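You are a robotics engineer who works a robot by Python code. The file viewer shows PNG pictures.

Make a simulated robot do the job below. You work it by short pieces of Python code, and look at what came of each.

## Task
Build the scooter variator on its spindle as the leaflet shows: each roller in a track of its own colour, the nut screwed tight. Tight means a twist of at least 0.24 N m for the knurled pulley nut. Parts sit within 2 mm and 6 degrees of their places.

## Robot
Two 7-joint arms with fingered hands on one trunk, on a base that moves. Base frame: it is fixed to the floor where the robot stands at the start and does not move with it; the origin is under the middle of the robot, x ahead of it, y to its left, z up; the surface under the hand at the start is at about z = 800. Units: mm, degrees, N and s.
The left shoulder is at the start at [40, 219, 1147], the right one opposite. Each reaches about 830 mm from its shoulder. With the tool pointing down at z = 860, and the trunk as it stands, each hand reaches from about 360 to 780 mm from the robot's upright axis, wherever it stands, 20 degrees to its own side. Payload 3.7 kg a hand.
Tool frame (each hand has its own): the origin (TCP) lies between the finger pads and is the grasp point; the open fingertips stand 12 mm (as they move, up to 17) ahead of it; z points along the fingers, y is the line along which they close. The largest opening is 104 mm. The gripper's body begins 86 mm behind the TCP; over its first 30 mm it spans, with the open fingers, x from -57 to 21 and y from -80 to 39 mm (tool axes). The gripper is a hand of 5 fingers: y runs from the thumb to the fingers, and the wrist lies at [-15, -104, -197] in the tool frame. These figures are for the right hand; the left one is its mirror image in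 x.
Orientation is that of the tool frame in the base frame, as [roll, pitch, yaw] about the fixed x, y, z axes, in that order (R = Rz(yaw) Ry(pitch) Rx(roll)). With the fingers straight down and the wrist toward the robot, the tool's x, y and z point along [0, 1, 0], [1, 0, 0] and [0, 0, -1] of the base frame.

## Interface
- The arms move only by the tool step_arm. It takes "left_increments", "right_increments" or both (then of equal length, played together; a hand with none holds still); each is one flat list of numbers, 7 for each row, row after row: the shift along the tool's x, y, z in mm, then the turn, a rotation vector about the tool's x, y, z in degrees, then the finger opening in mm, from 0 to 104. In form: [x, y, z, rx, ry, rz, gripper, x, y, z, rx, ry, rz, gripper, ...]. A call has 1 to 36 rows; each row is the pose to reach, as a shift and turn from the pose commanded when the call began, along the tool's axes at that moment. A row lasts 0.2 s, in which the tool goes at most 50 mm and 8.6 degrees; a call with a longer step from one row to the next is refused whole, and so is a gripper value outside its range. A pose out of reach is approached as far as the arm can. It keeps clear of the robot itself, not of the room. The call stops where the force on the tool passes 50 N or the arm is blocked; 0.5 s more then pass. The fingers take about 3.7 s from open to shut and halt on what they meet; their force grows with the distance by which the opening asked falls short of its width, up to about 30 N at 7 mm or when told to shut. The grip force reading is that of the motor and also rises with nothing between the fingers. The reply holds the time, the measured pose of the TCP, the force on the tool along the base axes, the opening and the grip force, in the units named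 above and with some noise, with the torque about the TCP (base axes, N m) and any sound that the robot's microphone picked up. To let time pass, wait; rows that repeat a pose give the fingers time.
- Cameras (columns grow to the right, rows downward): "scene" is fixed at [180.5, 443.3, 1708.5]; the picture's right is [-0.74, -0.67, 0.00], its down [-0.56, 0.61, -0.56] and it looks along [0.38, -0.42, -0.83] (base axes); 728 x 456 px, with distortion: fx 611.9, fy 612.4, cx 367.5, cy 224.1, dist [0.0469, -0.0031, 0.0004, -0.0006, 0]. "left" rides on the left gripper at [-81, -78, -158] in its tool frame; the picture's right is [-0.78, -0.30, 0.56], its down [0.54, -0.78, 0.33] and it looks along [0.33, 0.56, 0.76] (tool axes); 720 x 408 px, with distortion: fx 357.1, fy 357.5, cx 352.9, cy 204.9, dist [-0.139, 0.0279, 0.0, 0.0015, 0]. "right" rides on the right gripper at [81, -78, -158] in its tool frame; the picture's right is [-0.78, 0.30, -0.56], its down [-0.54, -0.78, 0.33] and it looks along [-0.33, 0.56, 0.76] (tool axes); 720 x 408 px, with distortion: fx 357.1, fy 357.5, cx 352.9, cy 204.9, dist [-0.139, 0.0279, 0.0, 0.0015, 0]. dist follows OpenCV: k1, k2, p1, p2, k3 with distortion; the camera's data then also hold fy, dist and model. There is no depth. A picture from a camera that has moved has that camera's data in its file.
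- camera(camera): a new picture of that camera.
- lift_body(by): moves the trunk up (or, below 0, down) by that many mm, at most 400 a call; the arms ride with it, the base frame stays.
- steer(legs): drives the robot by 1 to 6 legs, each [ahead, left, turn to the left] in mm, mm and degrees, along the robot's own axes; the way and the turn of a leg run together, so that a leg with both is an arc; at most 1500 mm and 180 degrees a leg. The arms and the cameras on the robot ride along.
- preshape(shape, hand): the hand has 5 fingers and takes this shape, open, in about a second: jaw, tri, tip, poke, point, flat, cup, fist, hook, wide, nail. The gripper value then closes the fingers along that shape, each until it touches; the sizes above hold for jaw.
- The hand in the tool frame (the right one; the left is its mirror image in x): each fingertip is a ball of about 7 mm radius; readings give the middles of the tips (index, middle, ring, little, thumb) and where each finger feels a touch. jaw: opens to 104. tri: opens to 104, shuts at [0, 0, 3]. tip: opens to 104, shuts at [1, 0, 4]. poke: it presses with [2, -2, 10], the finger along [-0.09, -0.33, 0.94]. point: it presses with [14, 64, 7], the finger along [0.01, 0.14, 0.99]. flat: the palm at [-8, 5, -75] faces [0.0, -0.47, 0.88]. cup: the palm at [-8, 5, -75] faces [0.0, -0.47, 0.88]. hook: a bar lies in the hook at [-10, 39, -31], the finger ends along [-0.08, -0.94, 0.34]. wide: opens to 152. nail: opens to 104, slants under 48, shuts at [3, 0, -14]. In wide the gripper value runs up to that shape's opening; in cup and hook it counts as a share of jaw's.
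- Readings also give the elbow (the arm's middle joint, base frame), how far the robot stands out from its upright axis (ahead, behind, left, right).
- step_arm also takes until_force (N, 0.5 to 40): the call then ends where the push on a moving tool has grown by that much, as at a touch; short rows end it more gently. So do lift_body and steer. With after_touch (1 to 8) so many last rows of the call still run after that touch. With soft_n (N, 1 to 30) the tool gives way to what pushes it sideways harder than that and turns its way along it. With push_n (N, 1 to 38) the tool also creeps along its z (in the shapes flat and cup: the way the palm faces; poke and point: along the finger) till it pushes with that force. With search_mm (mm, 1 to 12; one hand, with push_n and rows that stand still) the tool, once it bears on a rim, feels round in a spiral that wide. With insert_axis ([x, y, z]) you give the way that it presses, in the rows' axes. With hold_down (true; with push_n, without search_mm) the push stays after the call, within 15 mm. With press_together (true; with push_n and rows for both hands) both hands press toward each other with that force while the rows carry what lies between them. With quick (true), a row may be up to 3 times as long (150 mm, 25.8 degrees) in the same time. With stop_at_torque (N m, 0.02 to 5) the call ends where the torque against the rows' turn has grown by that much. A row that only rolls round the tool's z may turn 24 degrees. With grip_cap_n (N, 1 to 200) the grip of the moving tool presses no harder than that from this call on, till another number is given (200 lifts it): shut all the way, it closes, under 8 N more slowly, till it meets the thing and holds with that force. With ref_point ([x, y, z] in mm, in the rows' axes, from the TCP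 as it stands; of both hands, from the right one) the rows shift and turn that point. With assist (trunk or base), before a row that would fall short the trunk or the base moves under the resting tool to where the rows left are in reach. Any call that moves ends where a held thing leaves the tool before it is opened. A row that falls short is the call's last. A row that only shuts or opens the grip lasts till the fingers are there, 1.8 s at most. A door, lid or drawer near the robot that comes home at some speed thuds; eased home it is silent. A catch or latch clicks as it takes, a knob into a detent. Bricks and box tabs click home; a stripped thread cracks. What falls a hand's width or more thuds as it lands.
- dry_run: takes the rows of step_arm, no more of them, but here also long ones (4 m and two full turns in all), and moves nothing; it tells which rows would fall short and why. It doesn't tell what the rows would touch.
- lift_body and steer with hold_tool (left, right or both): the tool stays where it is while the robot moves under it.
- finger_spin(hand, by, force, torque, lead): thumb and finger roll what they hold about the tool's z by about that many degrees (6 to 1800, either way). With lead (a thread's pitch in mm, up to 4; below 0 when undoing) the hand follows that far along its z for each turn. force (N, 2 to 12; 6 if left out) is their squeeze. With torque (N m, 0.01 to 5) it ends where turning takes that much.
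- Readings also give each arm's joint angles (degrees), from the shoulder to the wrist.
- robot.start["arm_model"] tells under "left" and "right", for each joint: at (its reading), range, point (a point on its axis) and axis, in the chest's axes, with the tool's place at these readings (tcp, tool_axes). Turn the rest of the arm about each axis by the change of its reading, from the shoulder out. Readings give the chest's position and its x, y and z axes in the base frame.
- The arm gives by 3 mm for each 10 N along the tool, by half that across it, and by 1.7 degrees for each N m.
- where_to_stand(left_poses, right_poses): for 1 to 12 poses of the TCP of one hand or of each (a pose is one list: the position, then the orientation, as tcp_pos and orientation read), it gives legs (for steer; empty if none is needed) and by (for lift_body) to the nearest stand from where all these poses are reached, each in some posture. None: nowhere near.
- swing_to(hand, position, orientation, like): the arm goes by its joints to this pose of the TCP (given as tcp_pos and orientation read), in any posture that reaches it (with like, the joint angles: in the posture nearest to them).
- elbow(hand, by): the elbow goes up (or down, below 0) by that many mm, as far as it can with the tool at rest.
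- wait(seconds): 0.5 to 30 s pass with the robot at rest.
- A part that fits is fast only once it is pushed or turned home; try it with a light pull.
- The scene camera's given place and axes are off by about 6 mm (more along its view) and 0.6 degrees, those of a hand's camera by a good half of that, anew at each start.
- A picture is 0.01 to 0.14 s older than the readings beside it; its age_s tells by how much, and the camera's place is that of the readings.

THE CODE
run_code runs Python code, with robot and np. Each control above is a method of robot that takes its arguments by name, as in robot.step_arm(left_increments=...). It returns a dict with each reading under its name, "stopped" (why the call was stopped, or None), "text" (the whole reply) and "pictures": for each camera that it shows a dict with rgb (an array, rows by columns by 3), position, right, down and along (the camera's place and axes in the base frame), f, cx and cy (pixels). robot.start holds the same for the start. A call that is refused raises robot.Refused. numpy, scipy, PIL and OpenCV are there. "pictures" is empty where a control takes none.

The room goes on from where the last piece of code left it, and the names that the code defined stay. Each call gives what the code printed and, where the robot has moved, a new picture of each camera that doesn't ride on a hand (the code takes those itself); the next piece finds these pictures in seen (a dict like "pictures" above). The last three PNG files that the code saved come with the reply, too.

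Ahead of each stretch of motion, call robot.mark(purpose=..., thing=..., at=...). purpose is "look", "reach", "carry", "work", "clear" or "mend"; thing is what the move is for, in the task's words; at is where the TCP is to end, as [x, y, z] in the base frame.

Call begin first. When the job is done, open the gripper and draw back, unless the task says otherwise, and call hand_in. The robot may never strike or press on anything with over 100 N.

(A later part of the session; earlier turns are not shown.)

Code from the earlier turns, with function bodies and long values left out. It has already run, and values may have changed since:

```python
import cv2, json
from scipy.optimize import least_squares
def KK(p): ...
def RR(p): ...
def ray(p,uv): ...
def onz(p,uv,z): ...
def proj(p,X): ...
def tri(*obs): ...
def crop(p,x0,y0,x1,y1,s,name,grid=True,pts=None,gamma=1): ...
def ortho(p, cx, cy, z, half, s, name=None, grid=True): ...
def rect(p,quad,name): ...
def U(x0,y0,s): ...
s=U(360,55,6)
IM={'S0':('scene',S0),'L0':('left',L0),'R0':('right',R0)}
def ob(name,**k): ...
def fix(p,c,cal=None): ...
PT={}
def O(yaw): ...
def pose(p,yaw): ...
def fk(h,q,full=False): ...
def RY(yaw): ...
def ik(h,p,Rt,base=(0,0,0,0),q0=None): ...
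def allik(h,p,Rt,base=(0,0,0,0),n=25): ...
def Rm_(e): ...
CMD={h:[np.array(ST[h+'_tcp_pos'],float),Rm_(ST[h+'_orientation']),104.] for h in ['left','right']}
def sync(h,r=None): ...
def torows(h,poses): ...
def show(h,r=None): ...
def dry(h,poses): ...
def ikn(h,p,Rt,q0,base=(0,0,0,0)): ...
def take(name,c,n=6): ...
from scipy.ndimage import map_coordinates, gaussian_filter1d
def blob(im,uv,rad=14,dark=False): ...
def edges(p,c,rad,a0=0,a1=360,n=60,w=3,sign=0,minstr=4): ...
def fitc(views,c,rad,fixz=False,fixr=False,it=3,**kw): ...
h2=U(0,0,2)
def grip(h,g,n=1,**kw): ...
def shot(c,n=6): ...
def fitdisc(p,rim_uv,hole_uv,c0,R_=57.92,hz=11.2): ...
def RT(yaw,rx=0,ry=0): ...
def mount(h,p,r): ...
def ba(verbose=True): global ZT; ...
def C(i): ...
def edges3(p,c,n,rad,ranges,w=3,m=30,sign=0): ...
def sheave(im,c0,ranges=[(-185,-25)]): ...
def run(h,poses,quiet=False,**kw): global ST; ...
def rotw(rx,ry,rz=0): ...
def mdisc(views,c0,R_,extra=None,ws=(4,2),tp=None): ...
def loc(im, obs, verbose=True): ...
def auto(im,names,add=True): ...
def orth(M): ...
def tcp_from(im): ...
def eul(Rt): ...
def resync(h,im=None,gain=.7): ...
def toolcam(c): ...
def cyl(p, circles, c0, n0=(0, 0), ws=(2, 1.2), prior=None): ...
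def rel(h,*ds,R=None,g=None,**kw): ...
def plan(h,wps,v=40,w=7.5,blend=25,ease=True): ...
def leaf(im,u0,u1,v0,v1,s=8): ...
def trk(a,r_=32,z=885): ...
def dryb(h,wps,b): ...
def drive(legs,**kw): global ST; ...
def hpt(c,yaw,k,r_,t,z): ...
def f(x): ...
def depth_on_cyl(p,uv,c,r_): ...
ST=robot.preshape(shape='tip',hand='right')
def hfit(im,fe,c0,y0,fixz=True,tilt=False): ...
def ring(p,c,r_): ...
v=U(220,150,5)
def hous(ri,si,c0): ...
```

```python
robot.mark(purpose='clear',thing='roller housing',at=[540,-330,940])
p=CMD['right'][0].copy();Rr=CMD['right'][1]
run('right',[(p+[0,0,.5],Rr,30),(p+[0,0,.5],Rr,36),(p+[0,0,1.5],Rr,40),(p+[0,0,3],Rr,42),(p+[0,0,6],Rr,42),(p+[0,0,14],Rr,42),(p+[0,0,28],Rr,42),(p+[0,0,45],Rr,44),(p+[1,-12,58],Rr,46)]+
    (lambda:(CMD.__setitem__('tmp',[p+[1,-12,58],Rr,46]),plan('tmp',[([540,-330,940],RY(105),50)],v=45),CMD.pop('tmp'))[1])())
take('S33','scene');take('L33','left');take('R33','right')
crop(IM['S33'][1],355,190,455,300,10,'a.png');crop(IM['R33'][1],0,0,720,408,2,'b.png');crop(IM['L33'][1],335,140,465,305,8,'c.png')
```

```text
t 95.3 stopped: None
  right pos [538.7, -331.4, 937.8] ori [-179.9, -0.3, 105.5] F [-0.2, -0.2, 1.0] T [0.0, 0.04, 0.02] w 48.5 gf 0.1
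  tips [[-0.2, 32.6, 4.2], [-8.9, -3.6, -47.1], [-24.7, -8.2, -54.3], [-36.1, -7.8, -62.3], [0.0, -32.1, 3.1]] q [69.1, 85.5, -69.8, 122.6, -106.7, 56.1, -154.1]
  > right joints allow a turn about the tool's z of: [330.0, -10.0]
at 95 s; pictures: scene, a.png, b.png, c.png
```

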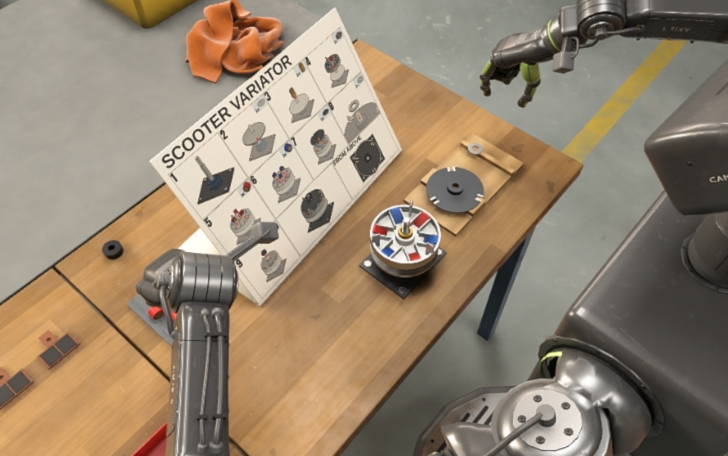

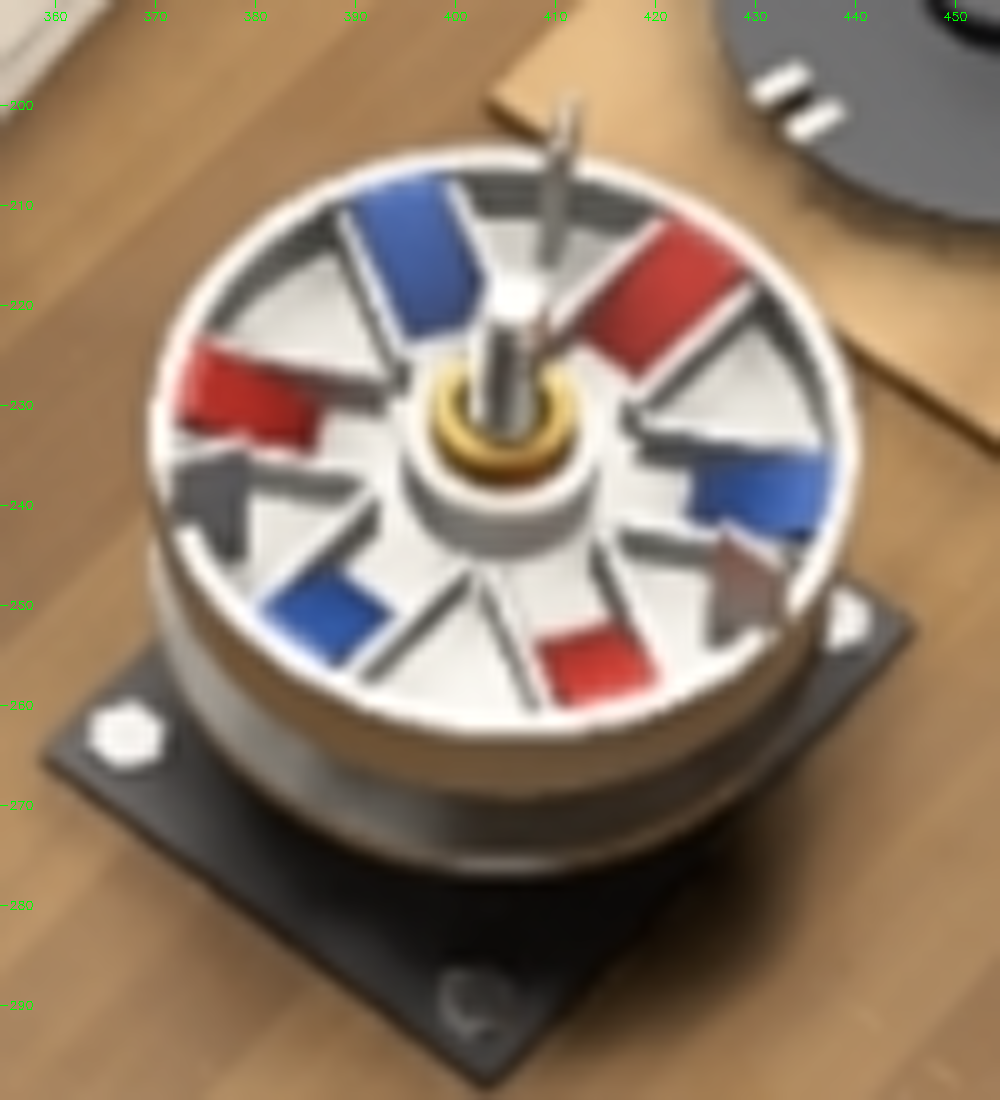

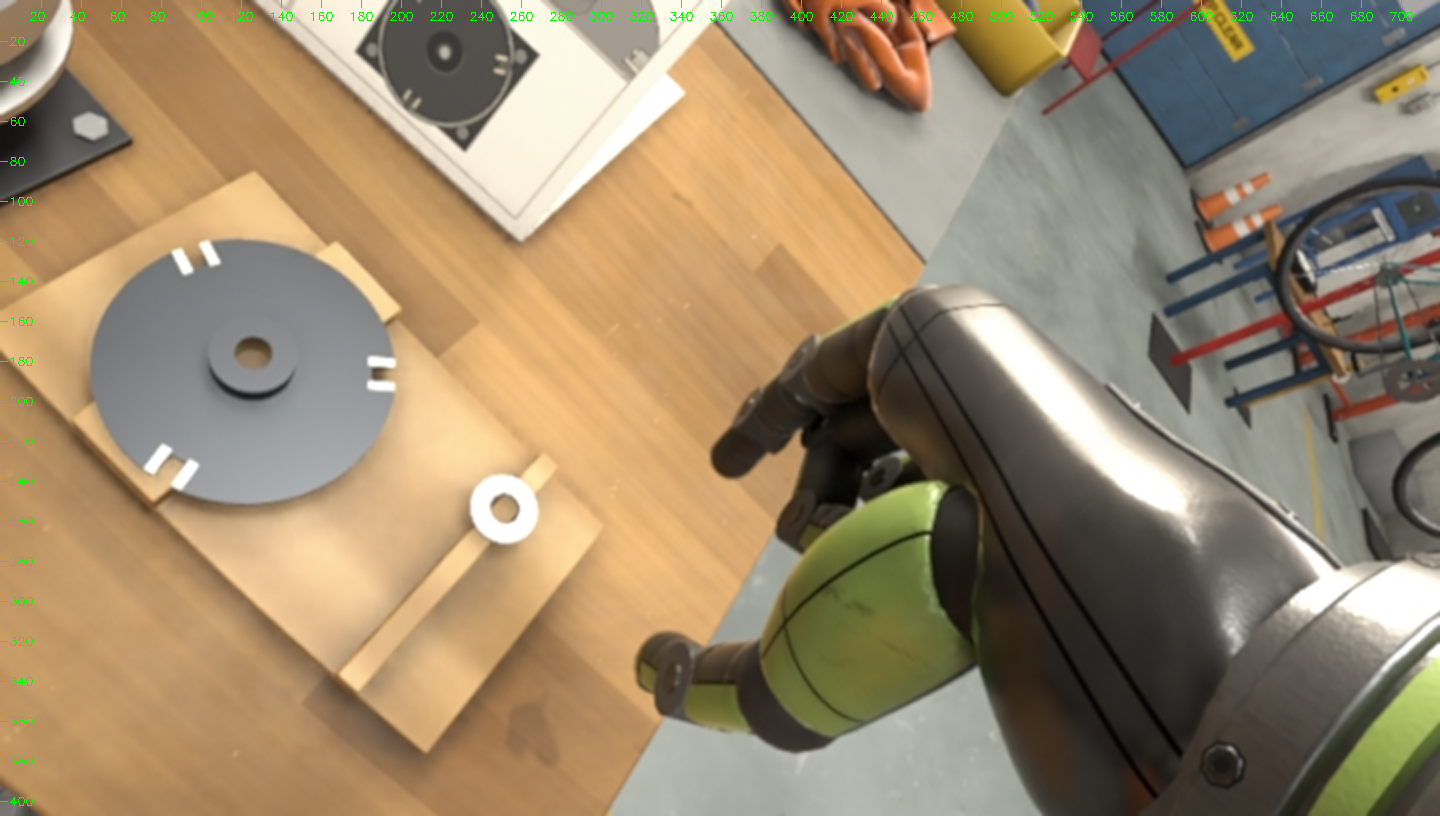

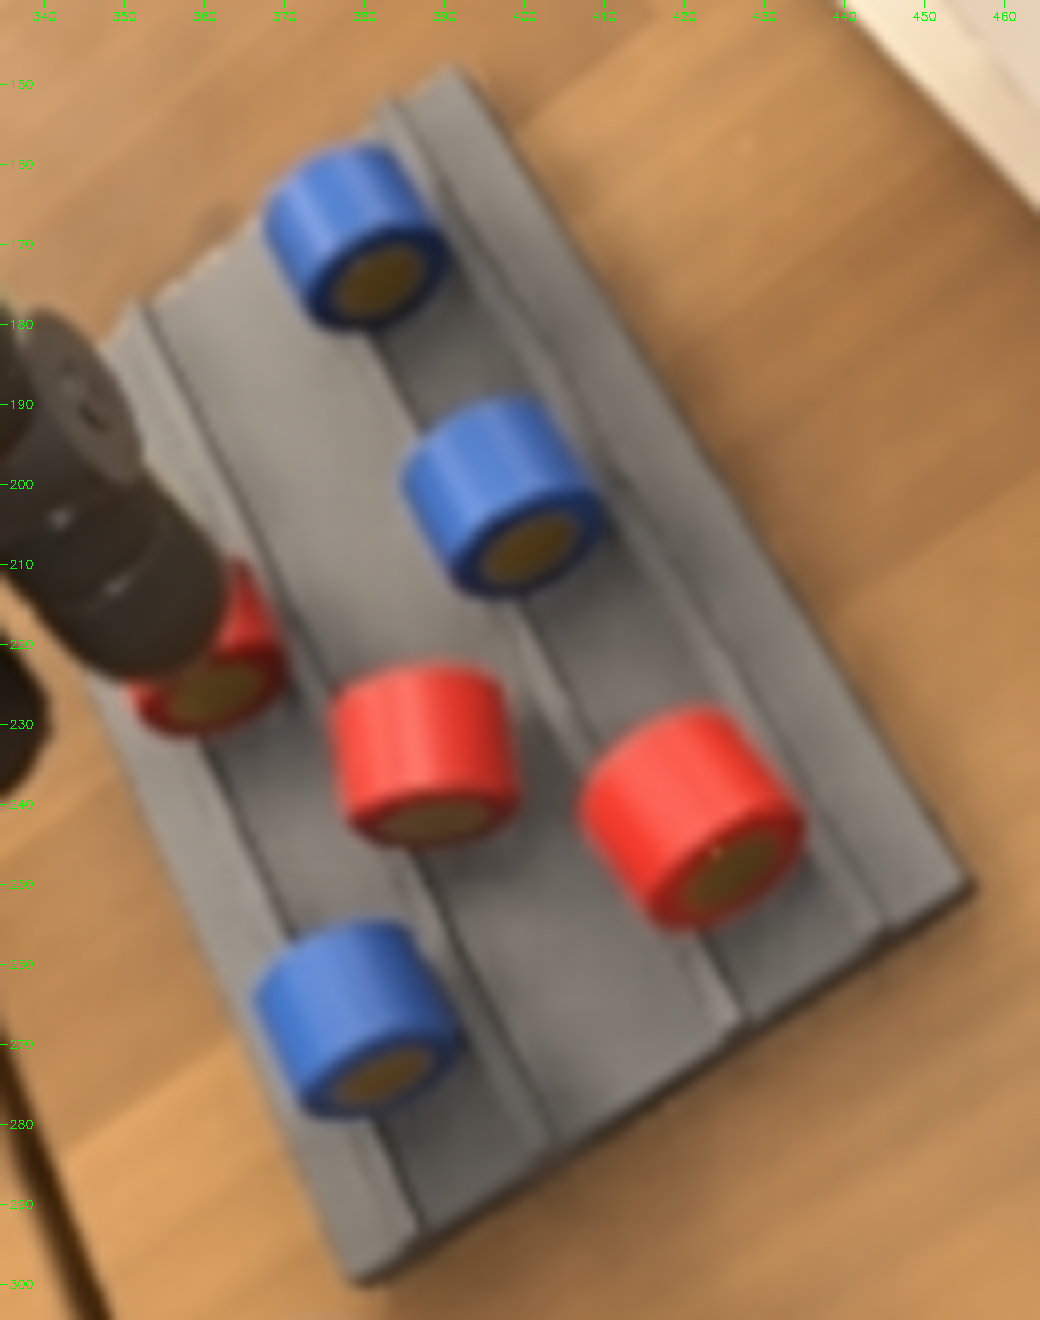

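```python
auto('R33',['g1','g2','g3','g4','b4']);ob('plate',R33=h2(253,353));ob('leafR',R33=h2(521,241));ob('board1',R33=h2(256,171))
ob('washer',R33=h2(505,509),S0=s(690,560))
ba(['sp_top','washer','plate'])
def chroma(im,col):
    a=IM[im][1]['rgb'].astype(float)+8
    if col=='r': return np.clip(((a[...,0]-a[...,1])/(a[...,0]+a[...,1])-.06)/.36,0,1)*np.clip(1.6-(a[...,1]-a[...,2])/(np.abs(a[...,0]-a[...,1])+1)*1.6,0,1)
    return np.clip(((a[...,2]-a[...,0])/(a[...,2]+a[...,0])+.04)/.42,0,1)
def cylpts(x,n=48):
    c=x[:3];a=np.radians(x[3]);pitch=np.radians(x[6]) if len(x)>6 else 0
    ax=np.array([np.cos(a)*np.cos(pitch),np.sin(a)*np.cos(pitch),np.sin(pitch)]);e1=np.array([-np.sin(a),np.cos(a),0]);e2=np.cross(ax,e1)
    t=np.linspace(0,2*np.pi,n,endpoint=False);ci=np.outer(np.cos(t),e1)+np.outer(np.sin(t),e2)
    return np.vstack([c+sg*(x[5]/2-d)*ax+(x[4]-.7+d)*ci for sg in(-1,1) for d in(0,.7)])
from scipy.spatial import ConvexHull
def hulld(P2,pts):
    eq=ConvexHull(P2).equations; return (pts@eq[:,:2].T+eq[:,2]).max(1)
def bpts(im,col,p,x,tol):
    ch=chroma(im,col);uv=proj(p,cylpts(x));x0,y0=np.maximum(uv.min(0)-10,0).astype(int);x1,y1=(uv.max(0)+10).astype(int)
    m=(cv2.resize(ch[y0:y1,x0:x1],None,fx=4,fy=4,interpolation=cv2.INTER_CUBIC)>.5).astype(np.uint8)
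    cs=cv2.findContours(m,cv2.RETR_EXTERNAL,cv2.CHAIN_APPROX_NONE)[0]
    if not cs: return np.zeros((0,2))
    q=(np.vstack([c[:,0] for c in cs])[::3]+.5)/4-.5+[x0,y0]
    return q[np.abs(hulld(uv,q))<tol]
def rfit(ims,col,x0,wt=(.01,.01,.01,.01,.01,.01),tols=(4,2,1.2),cams=None):
    x=np.array(x0,float);cams=cams or [C(i) for i in ims]
    for tol in tols:
        B=[bpts(i,col,p,x,tol) for i,p in zip(ims,cams)]
        def f(x):
            d=np.concatenate([hulld(proj(p,cylpts(x)),b) for p,b in zip(cams,B) if len(b)]); return np.r_[d/(1+(d/.4)**2)**.3,(x-x0)*wt]
        so=least_squares(f,x,diff_step=None,max_nfev=25);x=so.x
    print('roller',col,np.round(x,1).tolist(),'mad %.2f'%np.median(np.abs(so.fun)),[len(b) for b in B]);return x
u=U(180,0,3)
RO={}
for nm,uv,a0 in [('r1',(725,725),5),('r2',(626,702),-25),('r3',(542,660),0),('b1',(600,801),0),('b2',(655,606),0),('b3',(600,508),0)]:
    c=onz(C('L20'),u(*uv),812); RO[nm]=rfit(['S0','L0','L13','L20'] if nm!='r3' else ['S0','L0','L13'],nm[0],np.r_[c,a0,10,15])
HC=np.r_[PT['sp_top'][:2],885.3]
xd,E=mdisc([('S33',[(20,110),(110,230),(230,380)],-1)],HC,57.4,ws=(2,1.5),tp=3,extra=lambda c,n:np.tile(c[:2]-HC[:2],20))
def hyaw(im,y0,ks=range(6),r_=51,z=-1.6,verbose=True):
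    out={}
    for k in ks:
        ch=chroma(im,'rb'[k%2]);an=np.linspace(-16,16,161)
        uv=proj(C(im),[hpt(HC,y0+q,k,r_,0,z) for q in an]);val=map_coordinates(ch,[uv[:,1],uv[:,0]],order=1);m=val>max(.3,val.max()*.5)
        if m.sum()>20: out[k]=(round(y0+(an[m][0]+an[m][-1])/2,1),round(an[m][-1]-an[m][0],1))
    good=[a for a,w in out.values() if 16<w<22]
    if verbose: print('hyaw',im,{k:(float(a),float(w)) for k,(a,w) in out.items()},np.median(good) if good else None)
    return float(np.median(good)) if good else y0
HY=hyaw('S33',31)
crop(IM['L20'][1],335,140,465,305,8,'c.png',pts=np.vstack([proj(C('L20'),cylpts(x,24)) for x in RO.values()]))
```

```text
R33 err [0.65, 0.2, -0.45, -0.04, -0.0, 0.05] res {'g1': [0.1, 0.2], 'g2': [-0.3, 0.2], 'g3': [0.5, 0.2], 'g4': [-0.0, -0.5], 'b4': [-0.1, -0.2]}
scene [6.34, -1.33, -3.33, -0.47, -0.2, -0.52] [1.85, 1.85, 1.87, 0.09, 0.09, 0.08]
left [0.37, 1.23, -2.52, -0.0, -0.13, -0.46] [1.16, 1.02, 1.48, 0.08, 0.08, 0.07]
right [-3.02, -1.74, -0.34, -0.09, -0.14, 0.0] [1.14, 1.04, 1.48, 0.07, 0.07, 0.08]
table 799.7 1.7
plate [ 524.8 -187.9  830.3] [1.  0.9 1.7]
sp_top [505.  -16.6 920.7] [1.  0.9 1.7]
washer [ 556.4 -293.5  820.4] [1.1 1.  2. ]
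S0 [('board1', array([-0.2, -0.7]))]
L0 [('board1', array([ 0., -1.]))]
roller r [676.7, 287.7, 816.4, 7.9, 10.1, 15.0] mad 0.19 [47, 43, 85, 98]
roller r [702.4, 311.9, 815.4, -15.2, 10.1, 13.4] mad 0.18 [48, 39, 76, 84]
roller r [734.5, 332.7, 814.9, 1.9, 9.6, 13.5] mad 0.16 [44, 35, 65]
roller b [679.6, 332.8, 815.6, 1.5, 9.5, 13.8] mad 0.20 [43, 31, 50, 77]
roller b [725.3, 289.6, 815.6, 2.4, 9.5, 13.2] mad 0.21 [39, 30, 46, 71]
roller b [769.3, 290.6, 815.2, 2.2, 9.3, 11.8] mad 0.26 [39, 26, 59, 65]
disc [505.  -16.6 884.4] tilt [-0.3  0.4] mad 0.03 [118]
hyaw S33 {0: (32.0, 18.8), 1: (31.6, 17.6), 2: (28.4, 17.2), 3: (26.4, 18.8), 4: (27.9, 18.2), 5: (30.4, 18.8)} 29.4
at 95 s; pictures: c.png
```

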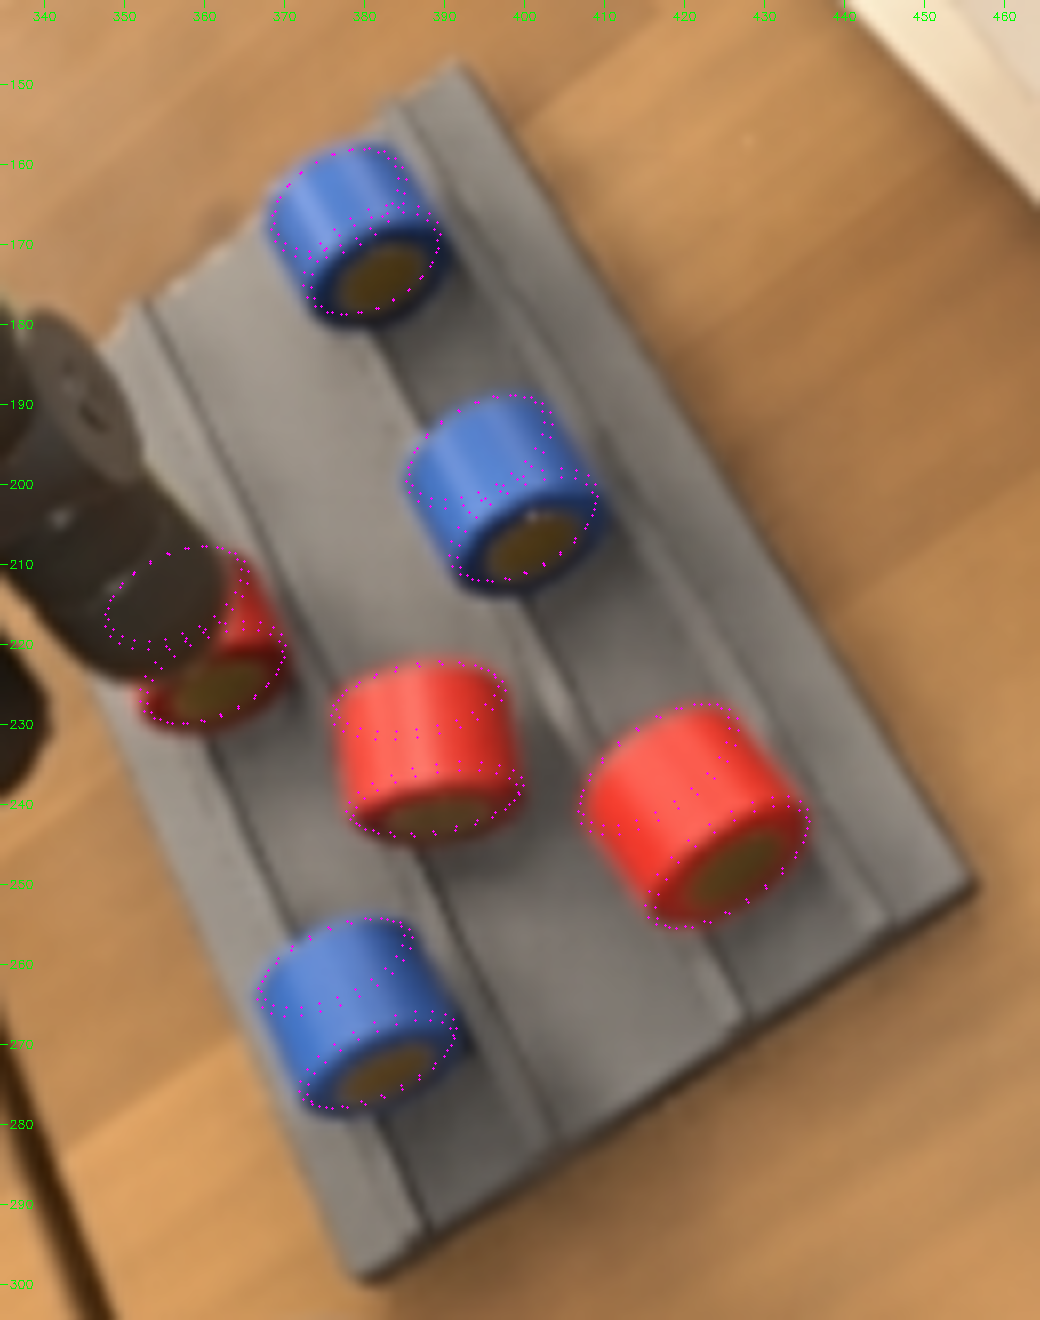

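```python
def hyaw(im,y0,ks=range(6),r_=51,z=-5,verbose=True):
    out={}
    for k in ks:
        ch=chroma(im,'rb'[k%2]);an=np.linspace(-18,18,181)
        uv=proj(C(im),[hpt(HC,y0+q,k,r_,0,z) for q in an]);val=map_coordinates(ch,[uv[:,1],uv[:,0]],order=1);m=val>max(.3,val.max()*.5)
        if m.sum()>20: out[k]=(round(y0+(an[m][0]+an[m][-1])/2,1),round(an[m][-1]-an[m][0],1))
    good=[a for a,w in out.values() if 16<w<22]
    if verbose: print('hyaw',im,{k:(float(a),float(w)) for k,(a,w) in out.items()},np.mean(good) if good else None)
    return float(np.mean(good)) if good else y0
HY=hyaw('S33',30)
def chroma(im,col):
    a=IM[im][1]['rgb'].astype(float)+4
    if col=='r': return np.clip(((a[...,0]-a[...,1])/(a[...,0]+a[...,1])-.06)/.36,0,1)*np.clip(2-(a[...,1]-a[...,2])/(np.abs(a[...,0]-a[...,1])+1)*2,0,1)
    return np.clip(((a[...,2]-a[...,0])/(a[...,2]+a[...,0])+.06)/.32,0,1)
WT=np.array([.01,.01,.01,.01,20,20])
for nm in RO: RO[nm]=rfit(['S0','L0','L13','L20'] if nm!='r3' else ['S0','L0','L13'],nm[0],np.r_[RO[nm][:4],10,15],wt=WT)
ZR=np.median([x[2] for x in RO.values()]);print(ZR,onz(toolcam('left'),[346.5,264.1],-7.5))
x=RO['r1']
robot.mark(purpose='reach',thing='red roller',at=[float(x[0]),float(x[1]),821])
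ST=robot.preshape(shape='tip',hand='left');CMD['left'][2]=104
run('left',plan('left',[([x[0]-1,x[1],842],RY(90+x[3]),29)],v=8))
take('L34','left')
for nm in ['r1','r2']: rfit(['L34'],'r',np.r_[RO[nm][:2],ZR,RO[nm][3:]],wt=WT+[0,0,20,0,0,0])
print(tcp_from('L34')[0])
crop(IM['L34'][1],270,160,480,360,6,'a.png',pts=np.vstack([proj(C('L34'),cylpts(x,24)) for x in RO.values()]))
```

```text
hyaw S33 {0: (29.5, 18.2), 1: (29.7, 18.2), 2: (29.5, 16.6), 3: (29.2, 18.8), 4: (29.3, 17.4), 5: (29.6, 17.6)} 29.46666666666667
roller r [676.6, 287.7, 816.5, 7.9, 10.0, 15.0] mad 0.21 [49, 47, 85, 100]
roller r [701.6, 311.8, 816.2, -16.6, 10.0, 15.0] mad 0.24 [47, 40, 77, 84]
roller r [733.9, 332.5, 814.8, 4.0, 10.0, 15.0] mad 0.27 [43, 37, 69]
roller b [679.4, 332.8, 815.6, 2.0, 10.0, 15.0] mad 0.27 [45, 34, 56, 84]
roller b [724.3, 289.4, 816.3, 2.2, 10.0, 15.0] mad 0.24 [43, 34, 56, 82]
roller b [769.3, 291.0, 813.6, 2.1, 10.0, 15.0] mad 0.28 [43, 29, 53, 68]
815.8754133693326 [ 0.3  0.5 -7.5]
t 100.6 stopped: None
  left pos [676.7, 290.9, 842.0] ori [-180.0, -0.1, 97.9] F [0.3, 0.2, -0.7] T [0.05, -0.03, -0.02] w 28.2 gf 0.1
  tips [[-0.1, 22.3, 4.3], [9.0, -4.9, -47.3], [25.0, -7.1, -55.2], [37.0, -8.3, -62.0], [-0.2, -22.7, 3.3]] q [61.0, 53.7, -69.2, 96.5, 43.4, -65.1, 54.9]
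  > left joints allow a turn about the tool's z of: [120.0, -130.0]
roller r [674.9, 289.5, 815.9, 7.2, 10.1, 15.0] mad 0.22 [138]
roller r [699.6, 313.1, 815.9, -15.1, 10.0, 15.0] mad 0.24 [79]
[674.1 291.2 841.8]
at 101 s; pictures: scene, a.png
```

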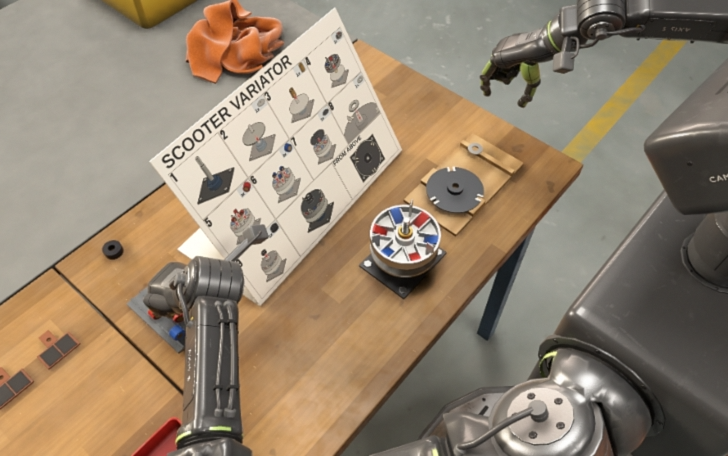

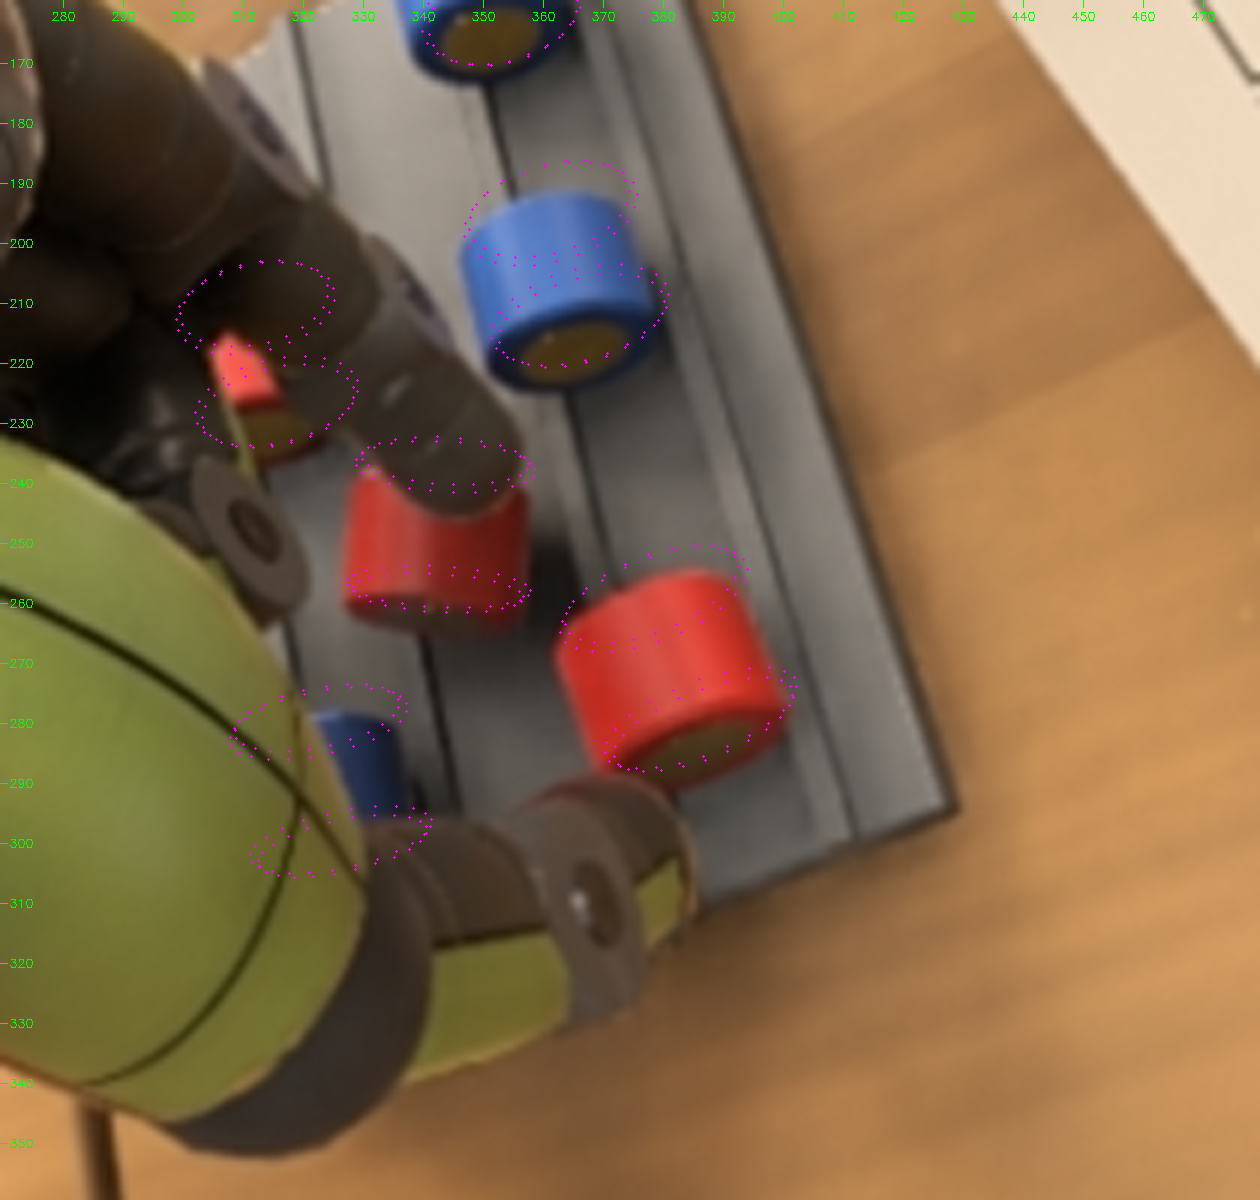

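```python
run('left',rel('left',[.5,-1.7,-6],[.5,-1.7,-20],v=4.5,blend=0,ease=False),until_force=3)
if not ST['stopped']: grip('left',0,2,grip_cap_n=8)
take('L35','left')
TL=toolcam('left')
def tcam(im):
    # camera in a tool-fixed frame with z up: X=tool y, Y=tool x, Z=-tool z
    A=RY(90);p=dict(TL);p['position']=A@TL['position']
    for k in ['right','down','along']: p[k]=A@TL[k]
    p['rgb']=IM[im][1]['rgb'];return p
def inhand(im,col,x0=(0,0,-6.5,0)):
    p=tcam(im);x=rfit([im],col,np.r_[x0,10,15],wt=np.array([.3,.3,1.0,.05,20,20]),cams=[p],tols=(3,1.5,1))
    return x,proj(p,cylpts(x,30))
x,pp=inhand('L35','r')
crop(IM['L35'][1],300,215,420,325,10,'a.png',pts=pp)
```

```text
t 102.1 stopped: None
  left pos [677.2, 288.1, 820.5] ori [-180.0, -0.1, 97.9] F [0.5, 0.3, 0.5] T [-0.03, 0.01, -0.03] w 28.2 gf 0.0
  tips [[-0.1, 22.3, 4.3], [9.0, -4.9, -47.3], [25.0, -7.1, -55.2], [37.0, -8.3, -62.0], [-0.2, -22.7, 3.3]] q [58.9, 52.7, -69.7, 95.1, 41.3, -63.1, 55.8]
  > left joints allow a turn about the tool's z of: [120.0, -130.0]
t 103.8 stopped: None
  left pos [677.2, 288.4, 820.6] ori [-180.0, -0.1, 97.9] F [-0.1, -0.9, -0.2] T [0.03, 0.03, 0.0] w 12.0 gf 8.0
  tips [[-1.2, 10.7, 3.2], [8.0, -2.3, -52.7], [24.5, -8.4, -61.8], [35.9, -7.4, -67.7], [-0.1, -14.5, 2.7]] q [58.9, 52.7, -69.7, 95.1, 41.3, -63.1, 55.8]
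  > left_mean force: [-0.04, -0.09, 0.09]
  > left_touch: [[-1.6, 7.4, 3.8], -, -, -, [-0.4, -8.2, 3.1]]
  > right_mean force: [-0.13, 0.0, 0.02]
  > left joints allow a turn about the tool's z of: [120.0, -130.0]
roller r [2.4, -0.3, -6.1, -2.4, 10.0, 15.0] mad 0.11 [80]
at 104 s; pictures: scene, a.png
```

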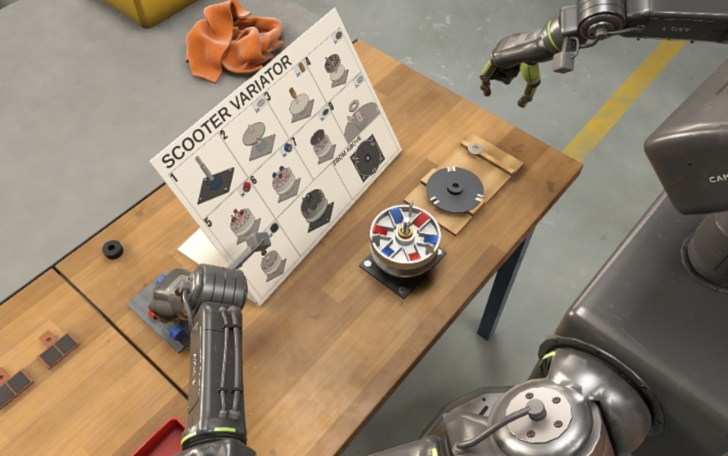

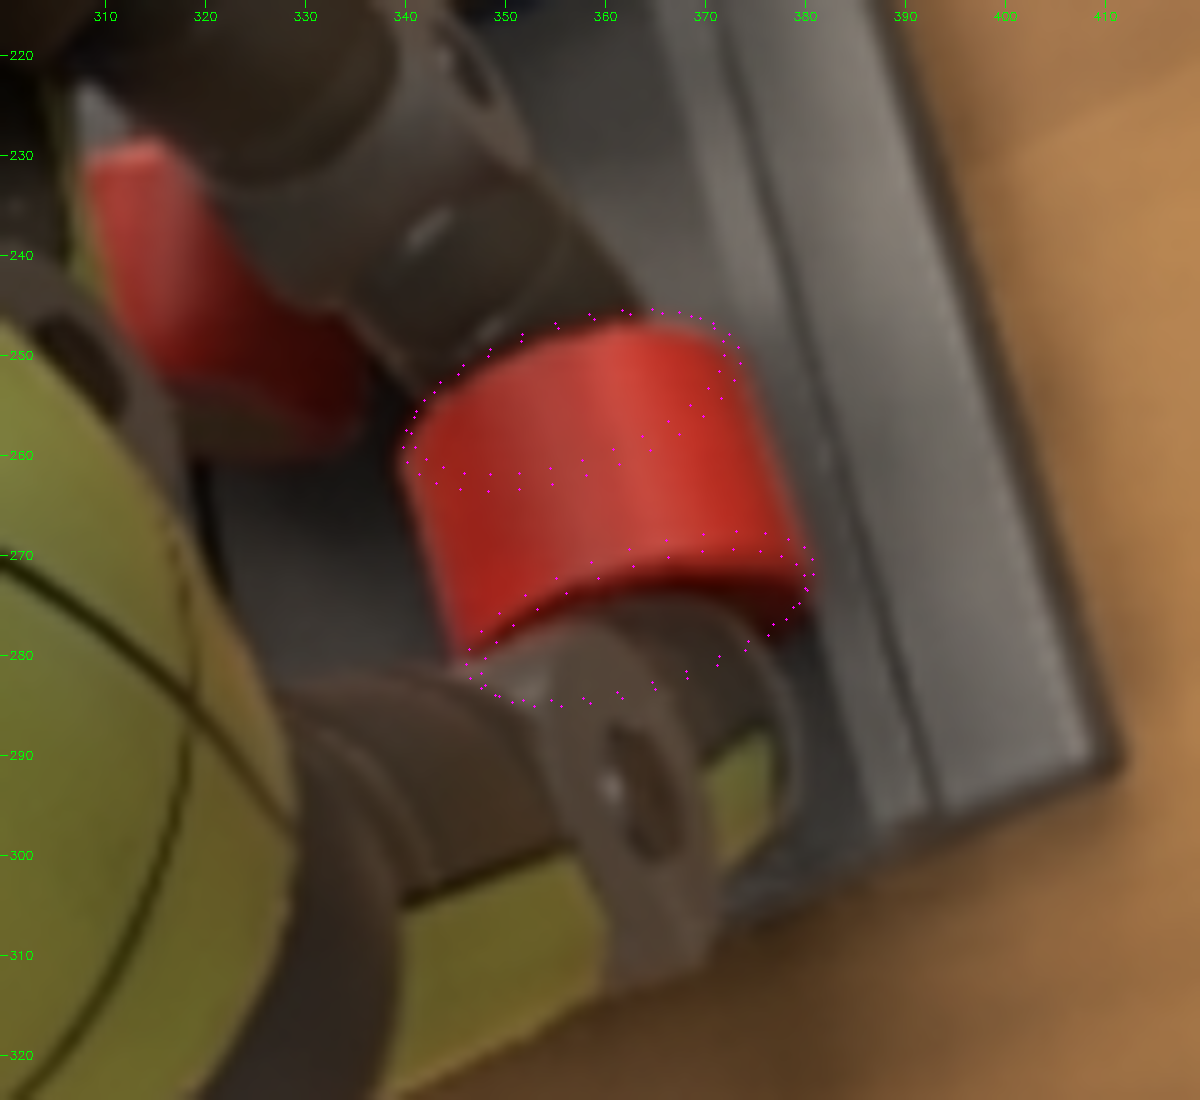

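```python
def rtarget(k,yaw,off,r_=28.3):
    Rt=RY(yaw); c=hpt(HC,HY,k,r_,0,0); p=c-Rt[:,1]*off[0]-Rt[:,0]*off[1]; return p,Rt
OFF=x[:4]-[.7,0,0,0]
def tyaw(k,near): 
    a=HY+60*k-OFF[3]; return near+(a-near+90)%180-90
K=4;p,Rt=rtarget(K,tyaw(K,90),OFF)
robot.mark(purpose='carry',thing='red roller',at=[float(p[0]),float(p[1]),890])
c=CMD['left'][0]
run('left',plan('left',[(c+[0,0,45],None,None),([560,110,956],None,None),([p[0],p[1]-4,956],Rt,None),([p[0],p[1],912],Rt,None)],v=36,blend=22))
def look(n):
    im='L%d'%n;take(im,'left');auto(im,['b1','b2','b3','g1','g2','g3','g4'],False);return im
im=look(36);print(tcp_from(im)[0],CMD['left'][0])
def hmodel(yaw):
    return np.array([hpt(HC,yaw,k,r_,sg*9.8,-4.5) for k in range(6) for sg in(-1,1) for r_ in np.arange(21,53,2.)])
crop(IM[im][1],0,0,720,408,2,'b.png')
crop(IM[im][1],270,170,480,390,6,'a.png',pts=proj(C(im),hmodel(HY)))
```

```text
t 107.8 stopped: None
  left pos [503.7, -43.5, 911.0] ori [-180.0, -0.2, 92.2] F [0.0, 0.8, -0.1] T [0.01, 0.0, 0.0] w 11.4 gf 7.3
  tips [[-1.2, 10.7, 3.2], [7.9, -2.9, -58.7], [24.4, -3.6, -66.4], [37.5, -5.1, -70.9], [-1.1, -13.6, 3.1]] q [87.7, 9.7, -95.4, 117.1, 50.5, -98.6, 108.4]
  > left_touch: [[-0.9, 6.5, 4.3], -, -, -, [-1.2, -7.3, 2.3]]
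  > left joints allow a turn about the tool's z of: [250.0, -80.0]
L36 err [0.71, -0.16, -1.14, 0.08, 0.03, 0.07] res {'b1': [-0.9, 3.3], 'b3': [0.3, -0.5], 'g1': [0.2, -0.1], 'g2': [0.1, -0.1], 'g3': [-0.0, 0.1], 'g4': [-0.0, 0.0]}
[502.7 -44.6 912.5] [503.1 -44.7 912. ]
at 108 s; pictures: scene, b.png, a.png
```

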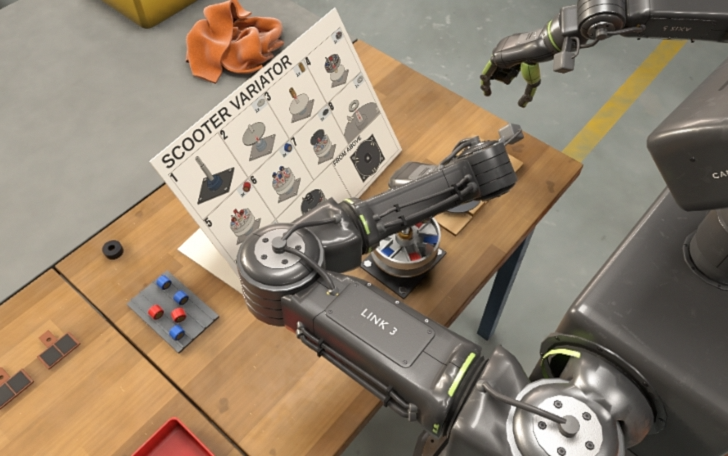

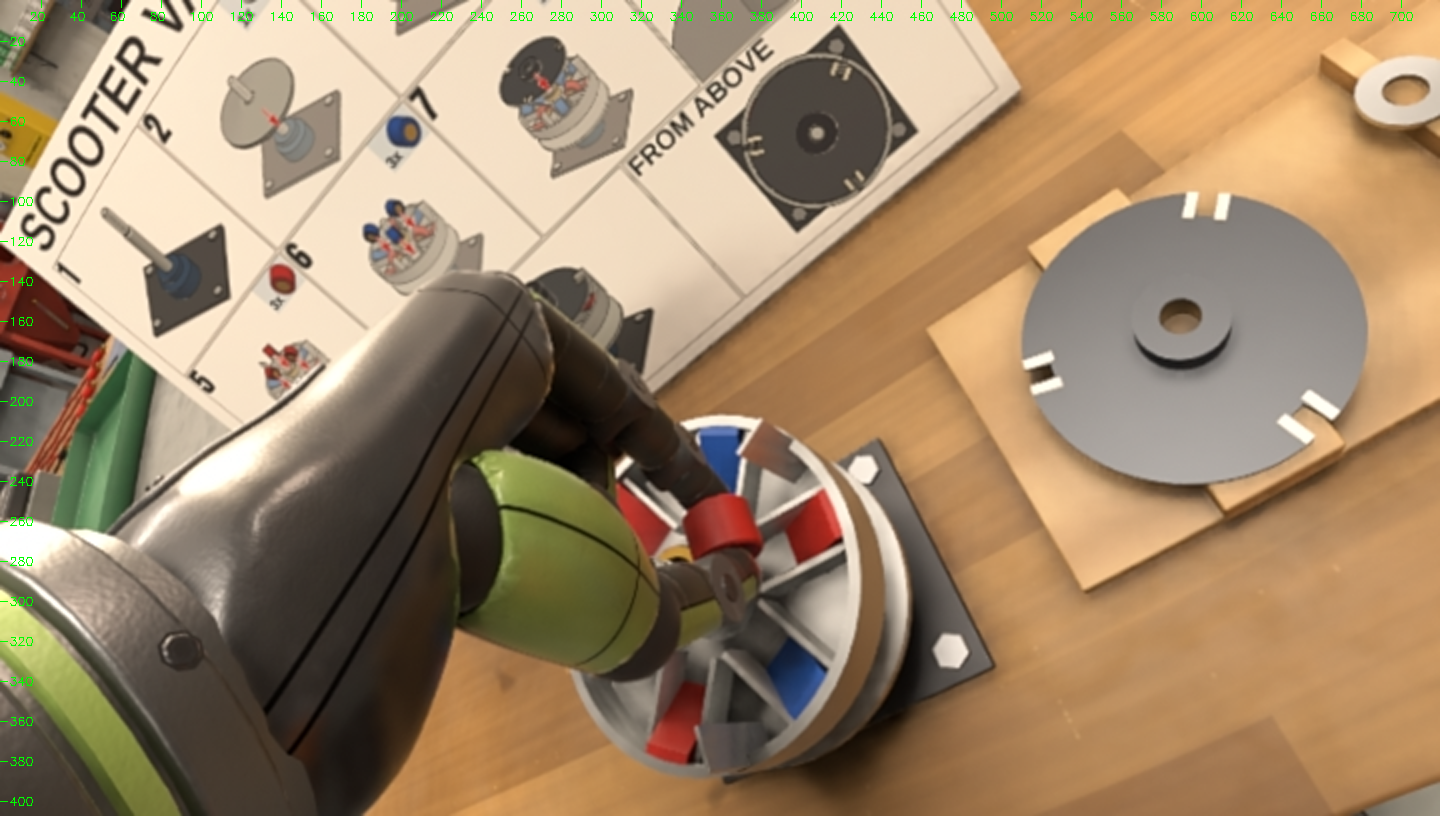

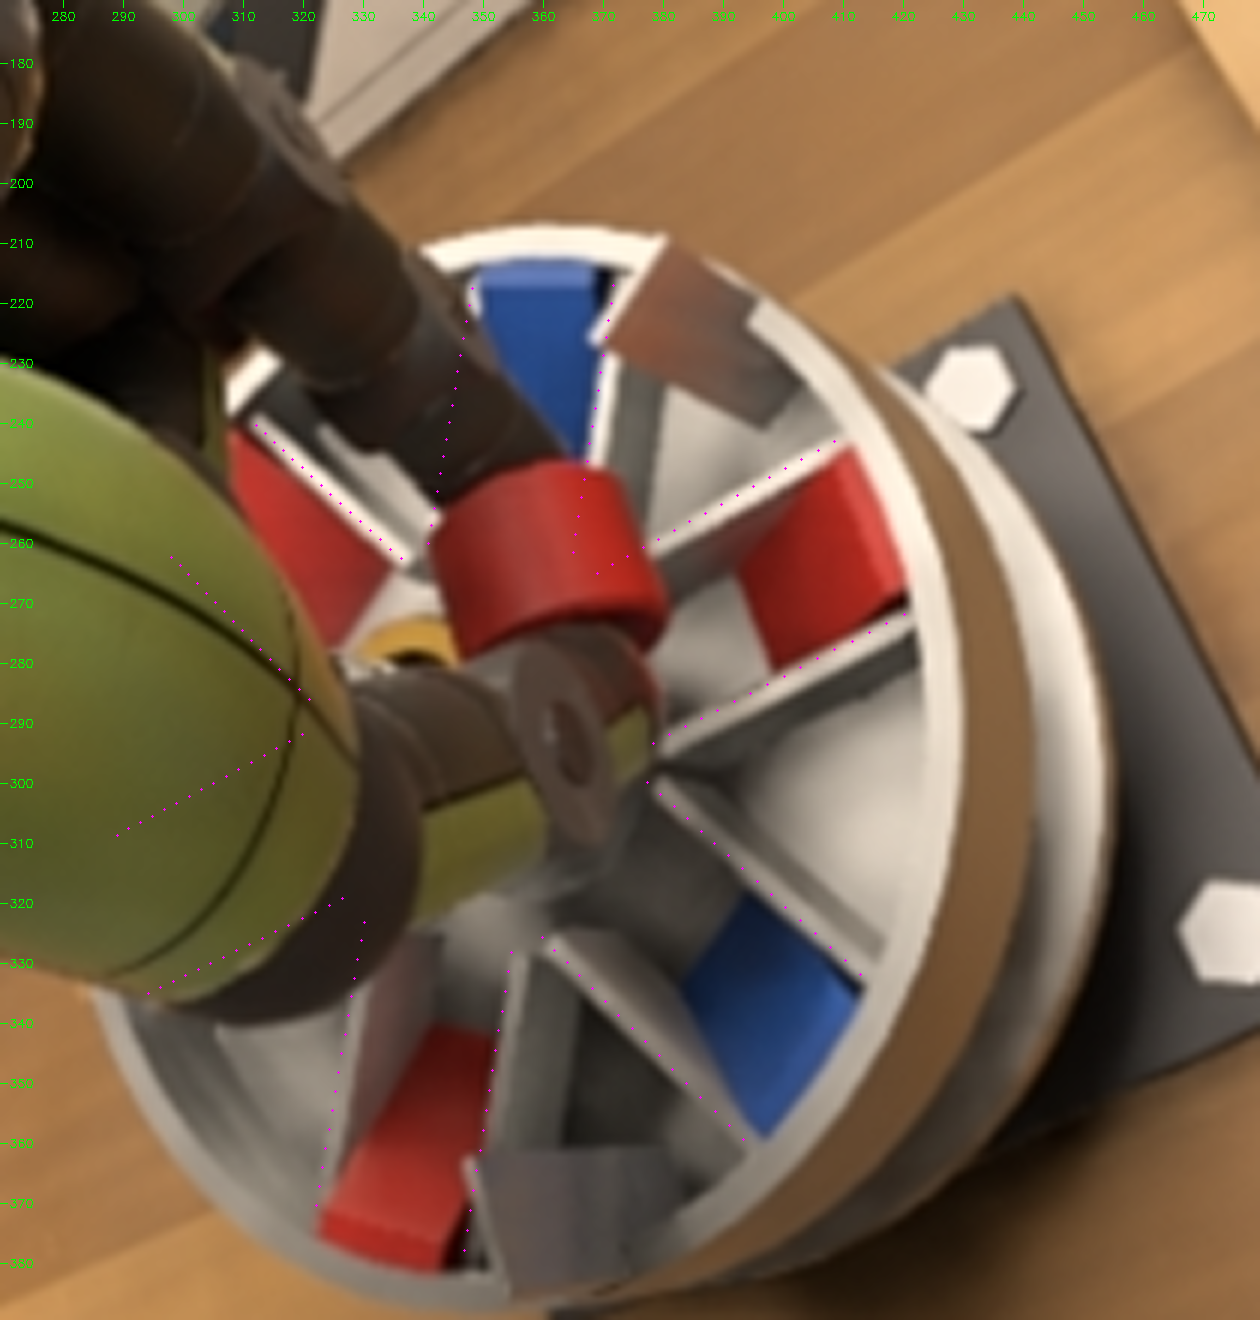

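```python
print(ST['left_elbow'])
def hmodel(yaw):
    return np.array([hpt(HC,yaw,k,r_,sg*9.8,-5.5) for k in range(6) for sg in(-1,1) for r_ in np.arange(21,53,2.)])
def bpts2(im,col,p,x,tol):
    # steepest fall of the linear colour signal along the outline's normals
    a=IM[im][1]['rgb'].astype(float); ch=(a[...,0]-a[...,1]) if col=='r' else (a[...,2]-a[...,0])
    uv=proj(p,cylpts(x));H=uv[ConvexHull(uv).vertices];H=np.r_[H,H[:1]];L=np.r_[0,np.cumsum(np.linalg.norm(np.diff(H,axis=0),axis=1))]
    ss=np.arange(0,L[-1],1.);Q=np.c_[np.interp(ss,L,H[:,0]),np.interp(ss,L,H[:,1])];T=np.roll(Q,-1,0)-np.roll(Q,1,0);N=np.c_[T[:,1],-T[:,0]];N/=np.linalg.norm(N,axis=1)[:,None]
    t=np.linspace(-tol-1,tol+1,41);out=[]
    for q,n in zip(Q,N):
        P_=q+np.outer(t,n);val=map_coordinates(ch,[P_[:,1],P_[:,0]],order=1);d=-gaussian_filter1d(val,.6/(t[1]-t[0]),order=1)/(t[1]-t[0]);i=d.argmax()
        if abs(t[i])<tol and d[i]>7 and val[-1]<.5*val[0]+8: out.append(P_[i])
    return np.array(out).reshape(-1,2)
bpts=bpts2
def inhand(im,col,x0=(1.2,-.3,-6.1,0)):
    p=tcam(im);x=np.r_[x0,10,15.];xi=x.copy();wt=np.array([.5,.5,2.0,.1,50,50])
    for tol in (3.5,2,1.2):
        B=bpts2(im,col,p,x,tol);B=B[~((B[:,1]>271+np.maximum(0,356-B[:,0])*.6)&(B[:,0]<377))]
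        def f(x): d=hulld(proj(p,cylpts(x)),B); return np.r_[d/(1+(d/.4)**2)**.3,(x-xi)*wt]
        x=least_squares(f,x,max_nfev=25).x
    print('in hand',x[:4],len(B));return x,proj(p,cylpts(x,30))
def trackerr(im,K,off):
    pt,Rt=tcp_from(im);c=pt+Rt@[off[1],off[0],-off[2]];a=np.radians(HY+60*K);er=np.array([np.cos(a),np.sin(a),0]);et=np.array([-er[1],er[0],0])
    r_,t=(c-HC)@er,(c-HC)@et;dy=(eul(Rt)[2]+off[3]-HY-60*K+90)%180-90
    print('roller r %.1f t %.1f z %.1f dyaw %.1f'%(r_,t,c[2],dy));return r_,t,c[2],dy,er,et
x,pp=inhand('L35','r');x,pp=inhand('L36','r')
auto('L36',['b3','b4','g1','g2','g3','g4'],False)
r_,t,z,dy,er,et=trackerr('L36',4,x)
crop(IM['L36'][1],310,220,440,320,10,'a.png',pts=np.r_[pp,proj(C('L36'),hmodel(HY))])
```

```text
[471.3, 254.7, 1131.3]
in hand [ 1.6 -0.  -6.1 -2. ] 88
in hand [ 1.7 -0.1 -6.2  1.8] 85
L36 err [0.85, -0.04, 0.07, 0.0, -0.08, 0.06] res {'b3': [0.0, 0.4], 'b4': [1.2, -2.0], 'g1': [-0.1, 0.1], 'g2': [-0.1, 0.2], 'g3': [-0.1, -0.0], 'g4': [-0.1, -0.1]}
roller r 28.0 t 0.2 z 905.1 dyaw 4.5
at 108 s; pictures: a.png
```

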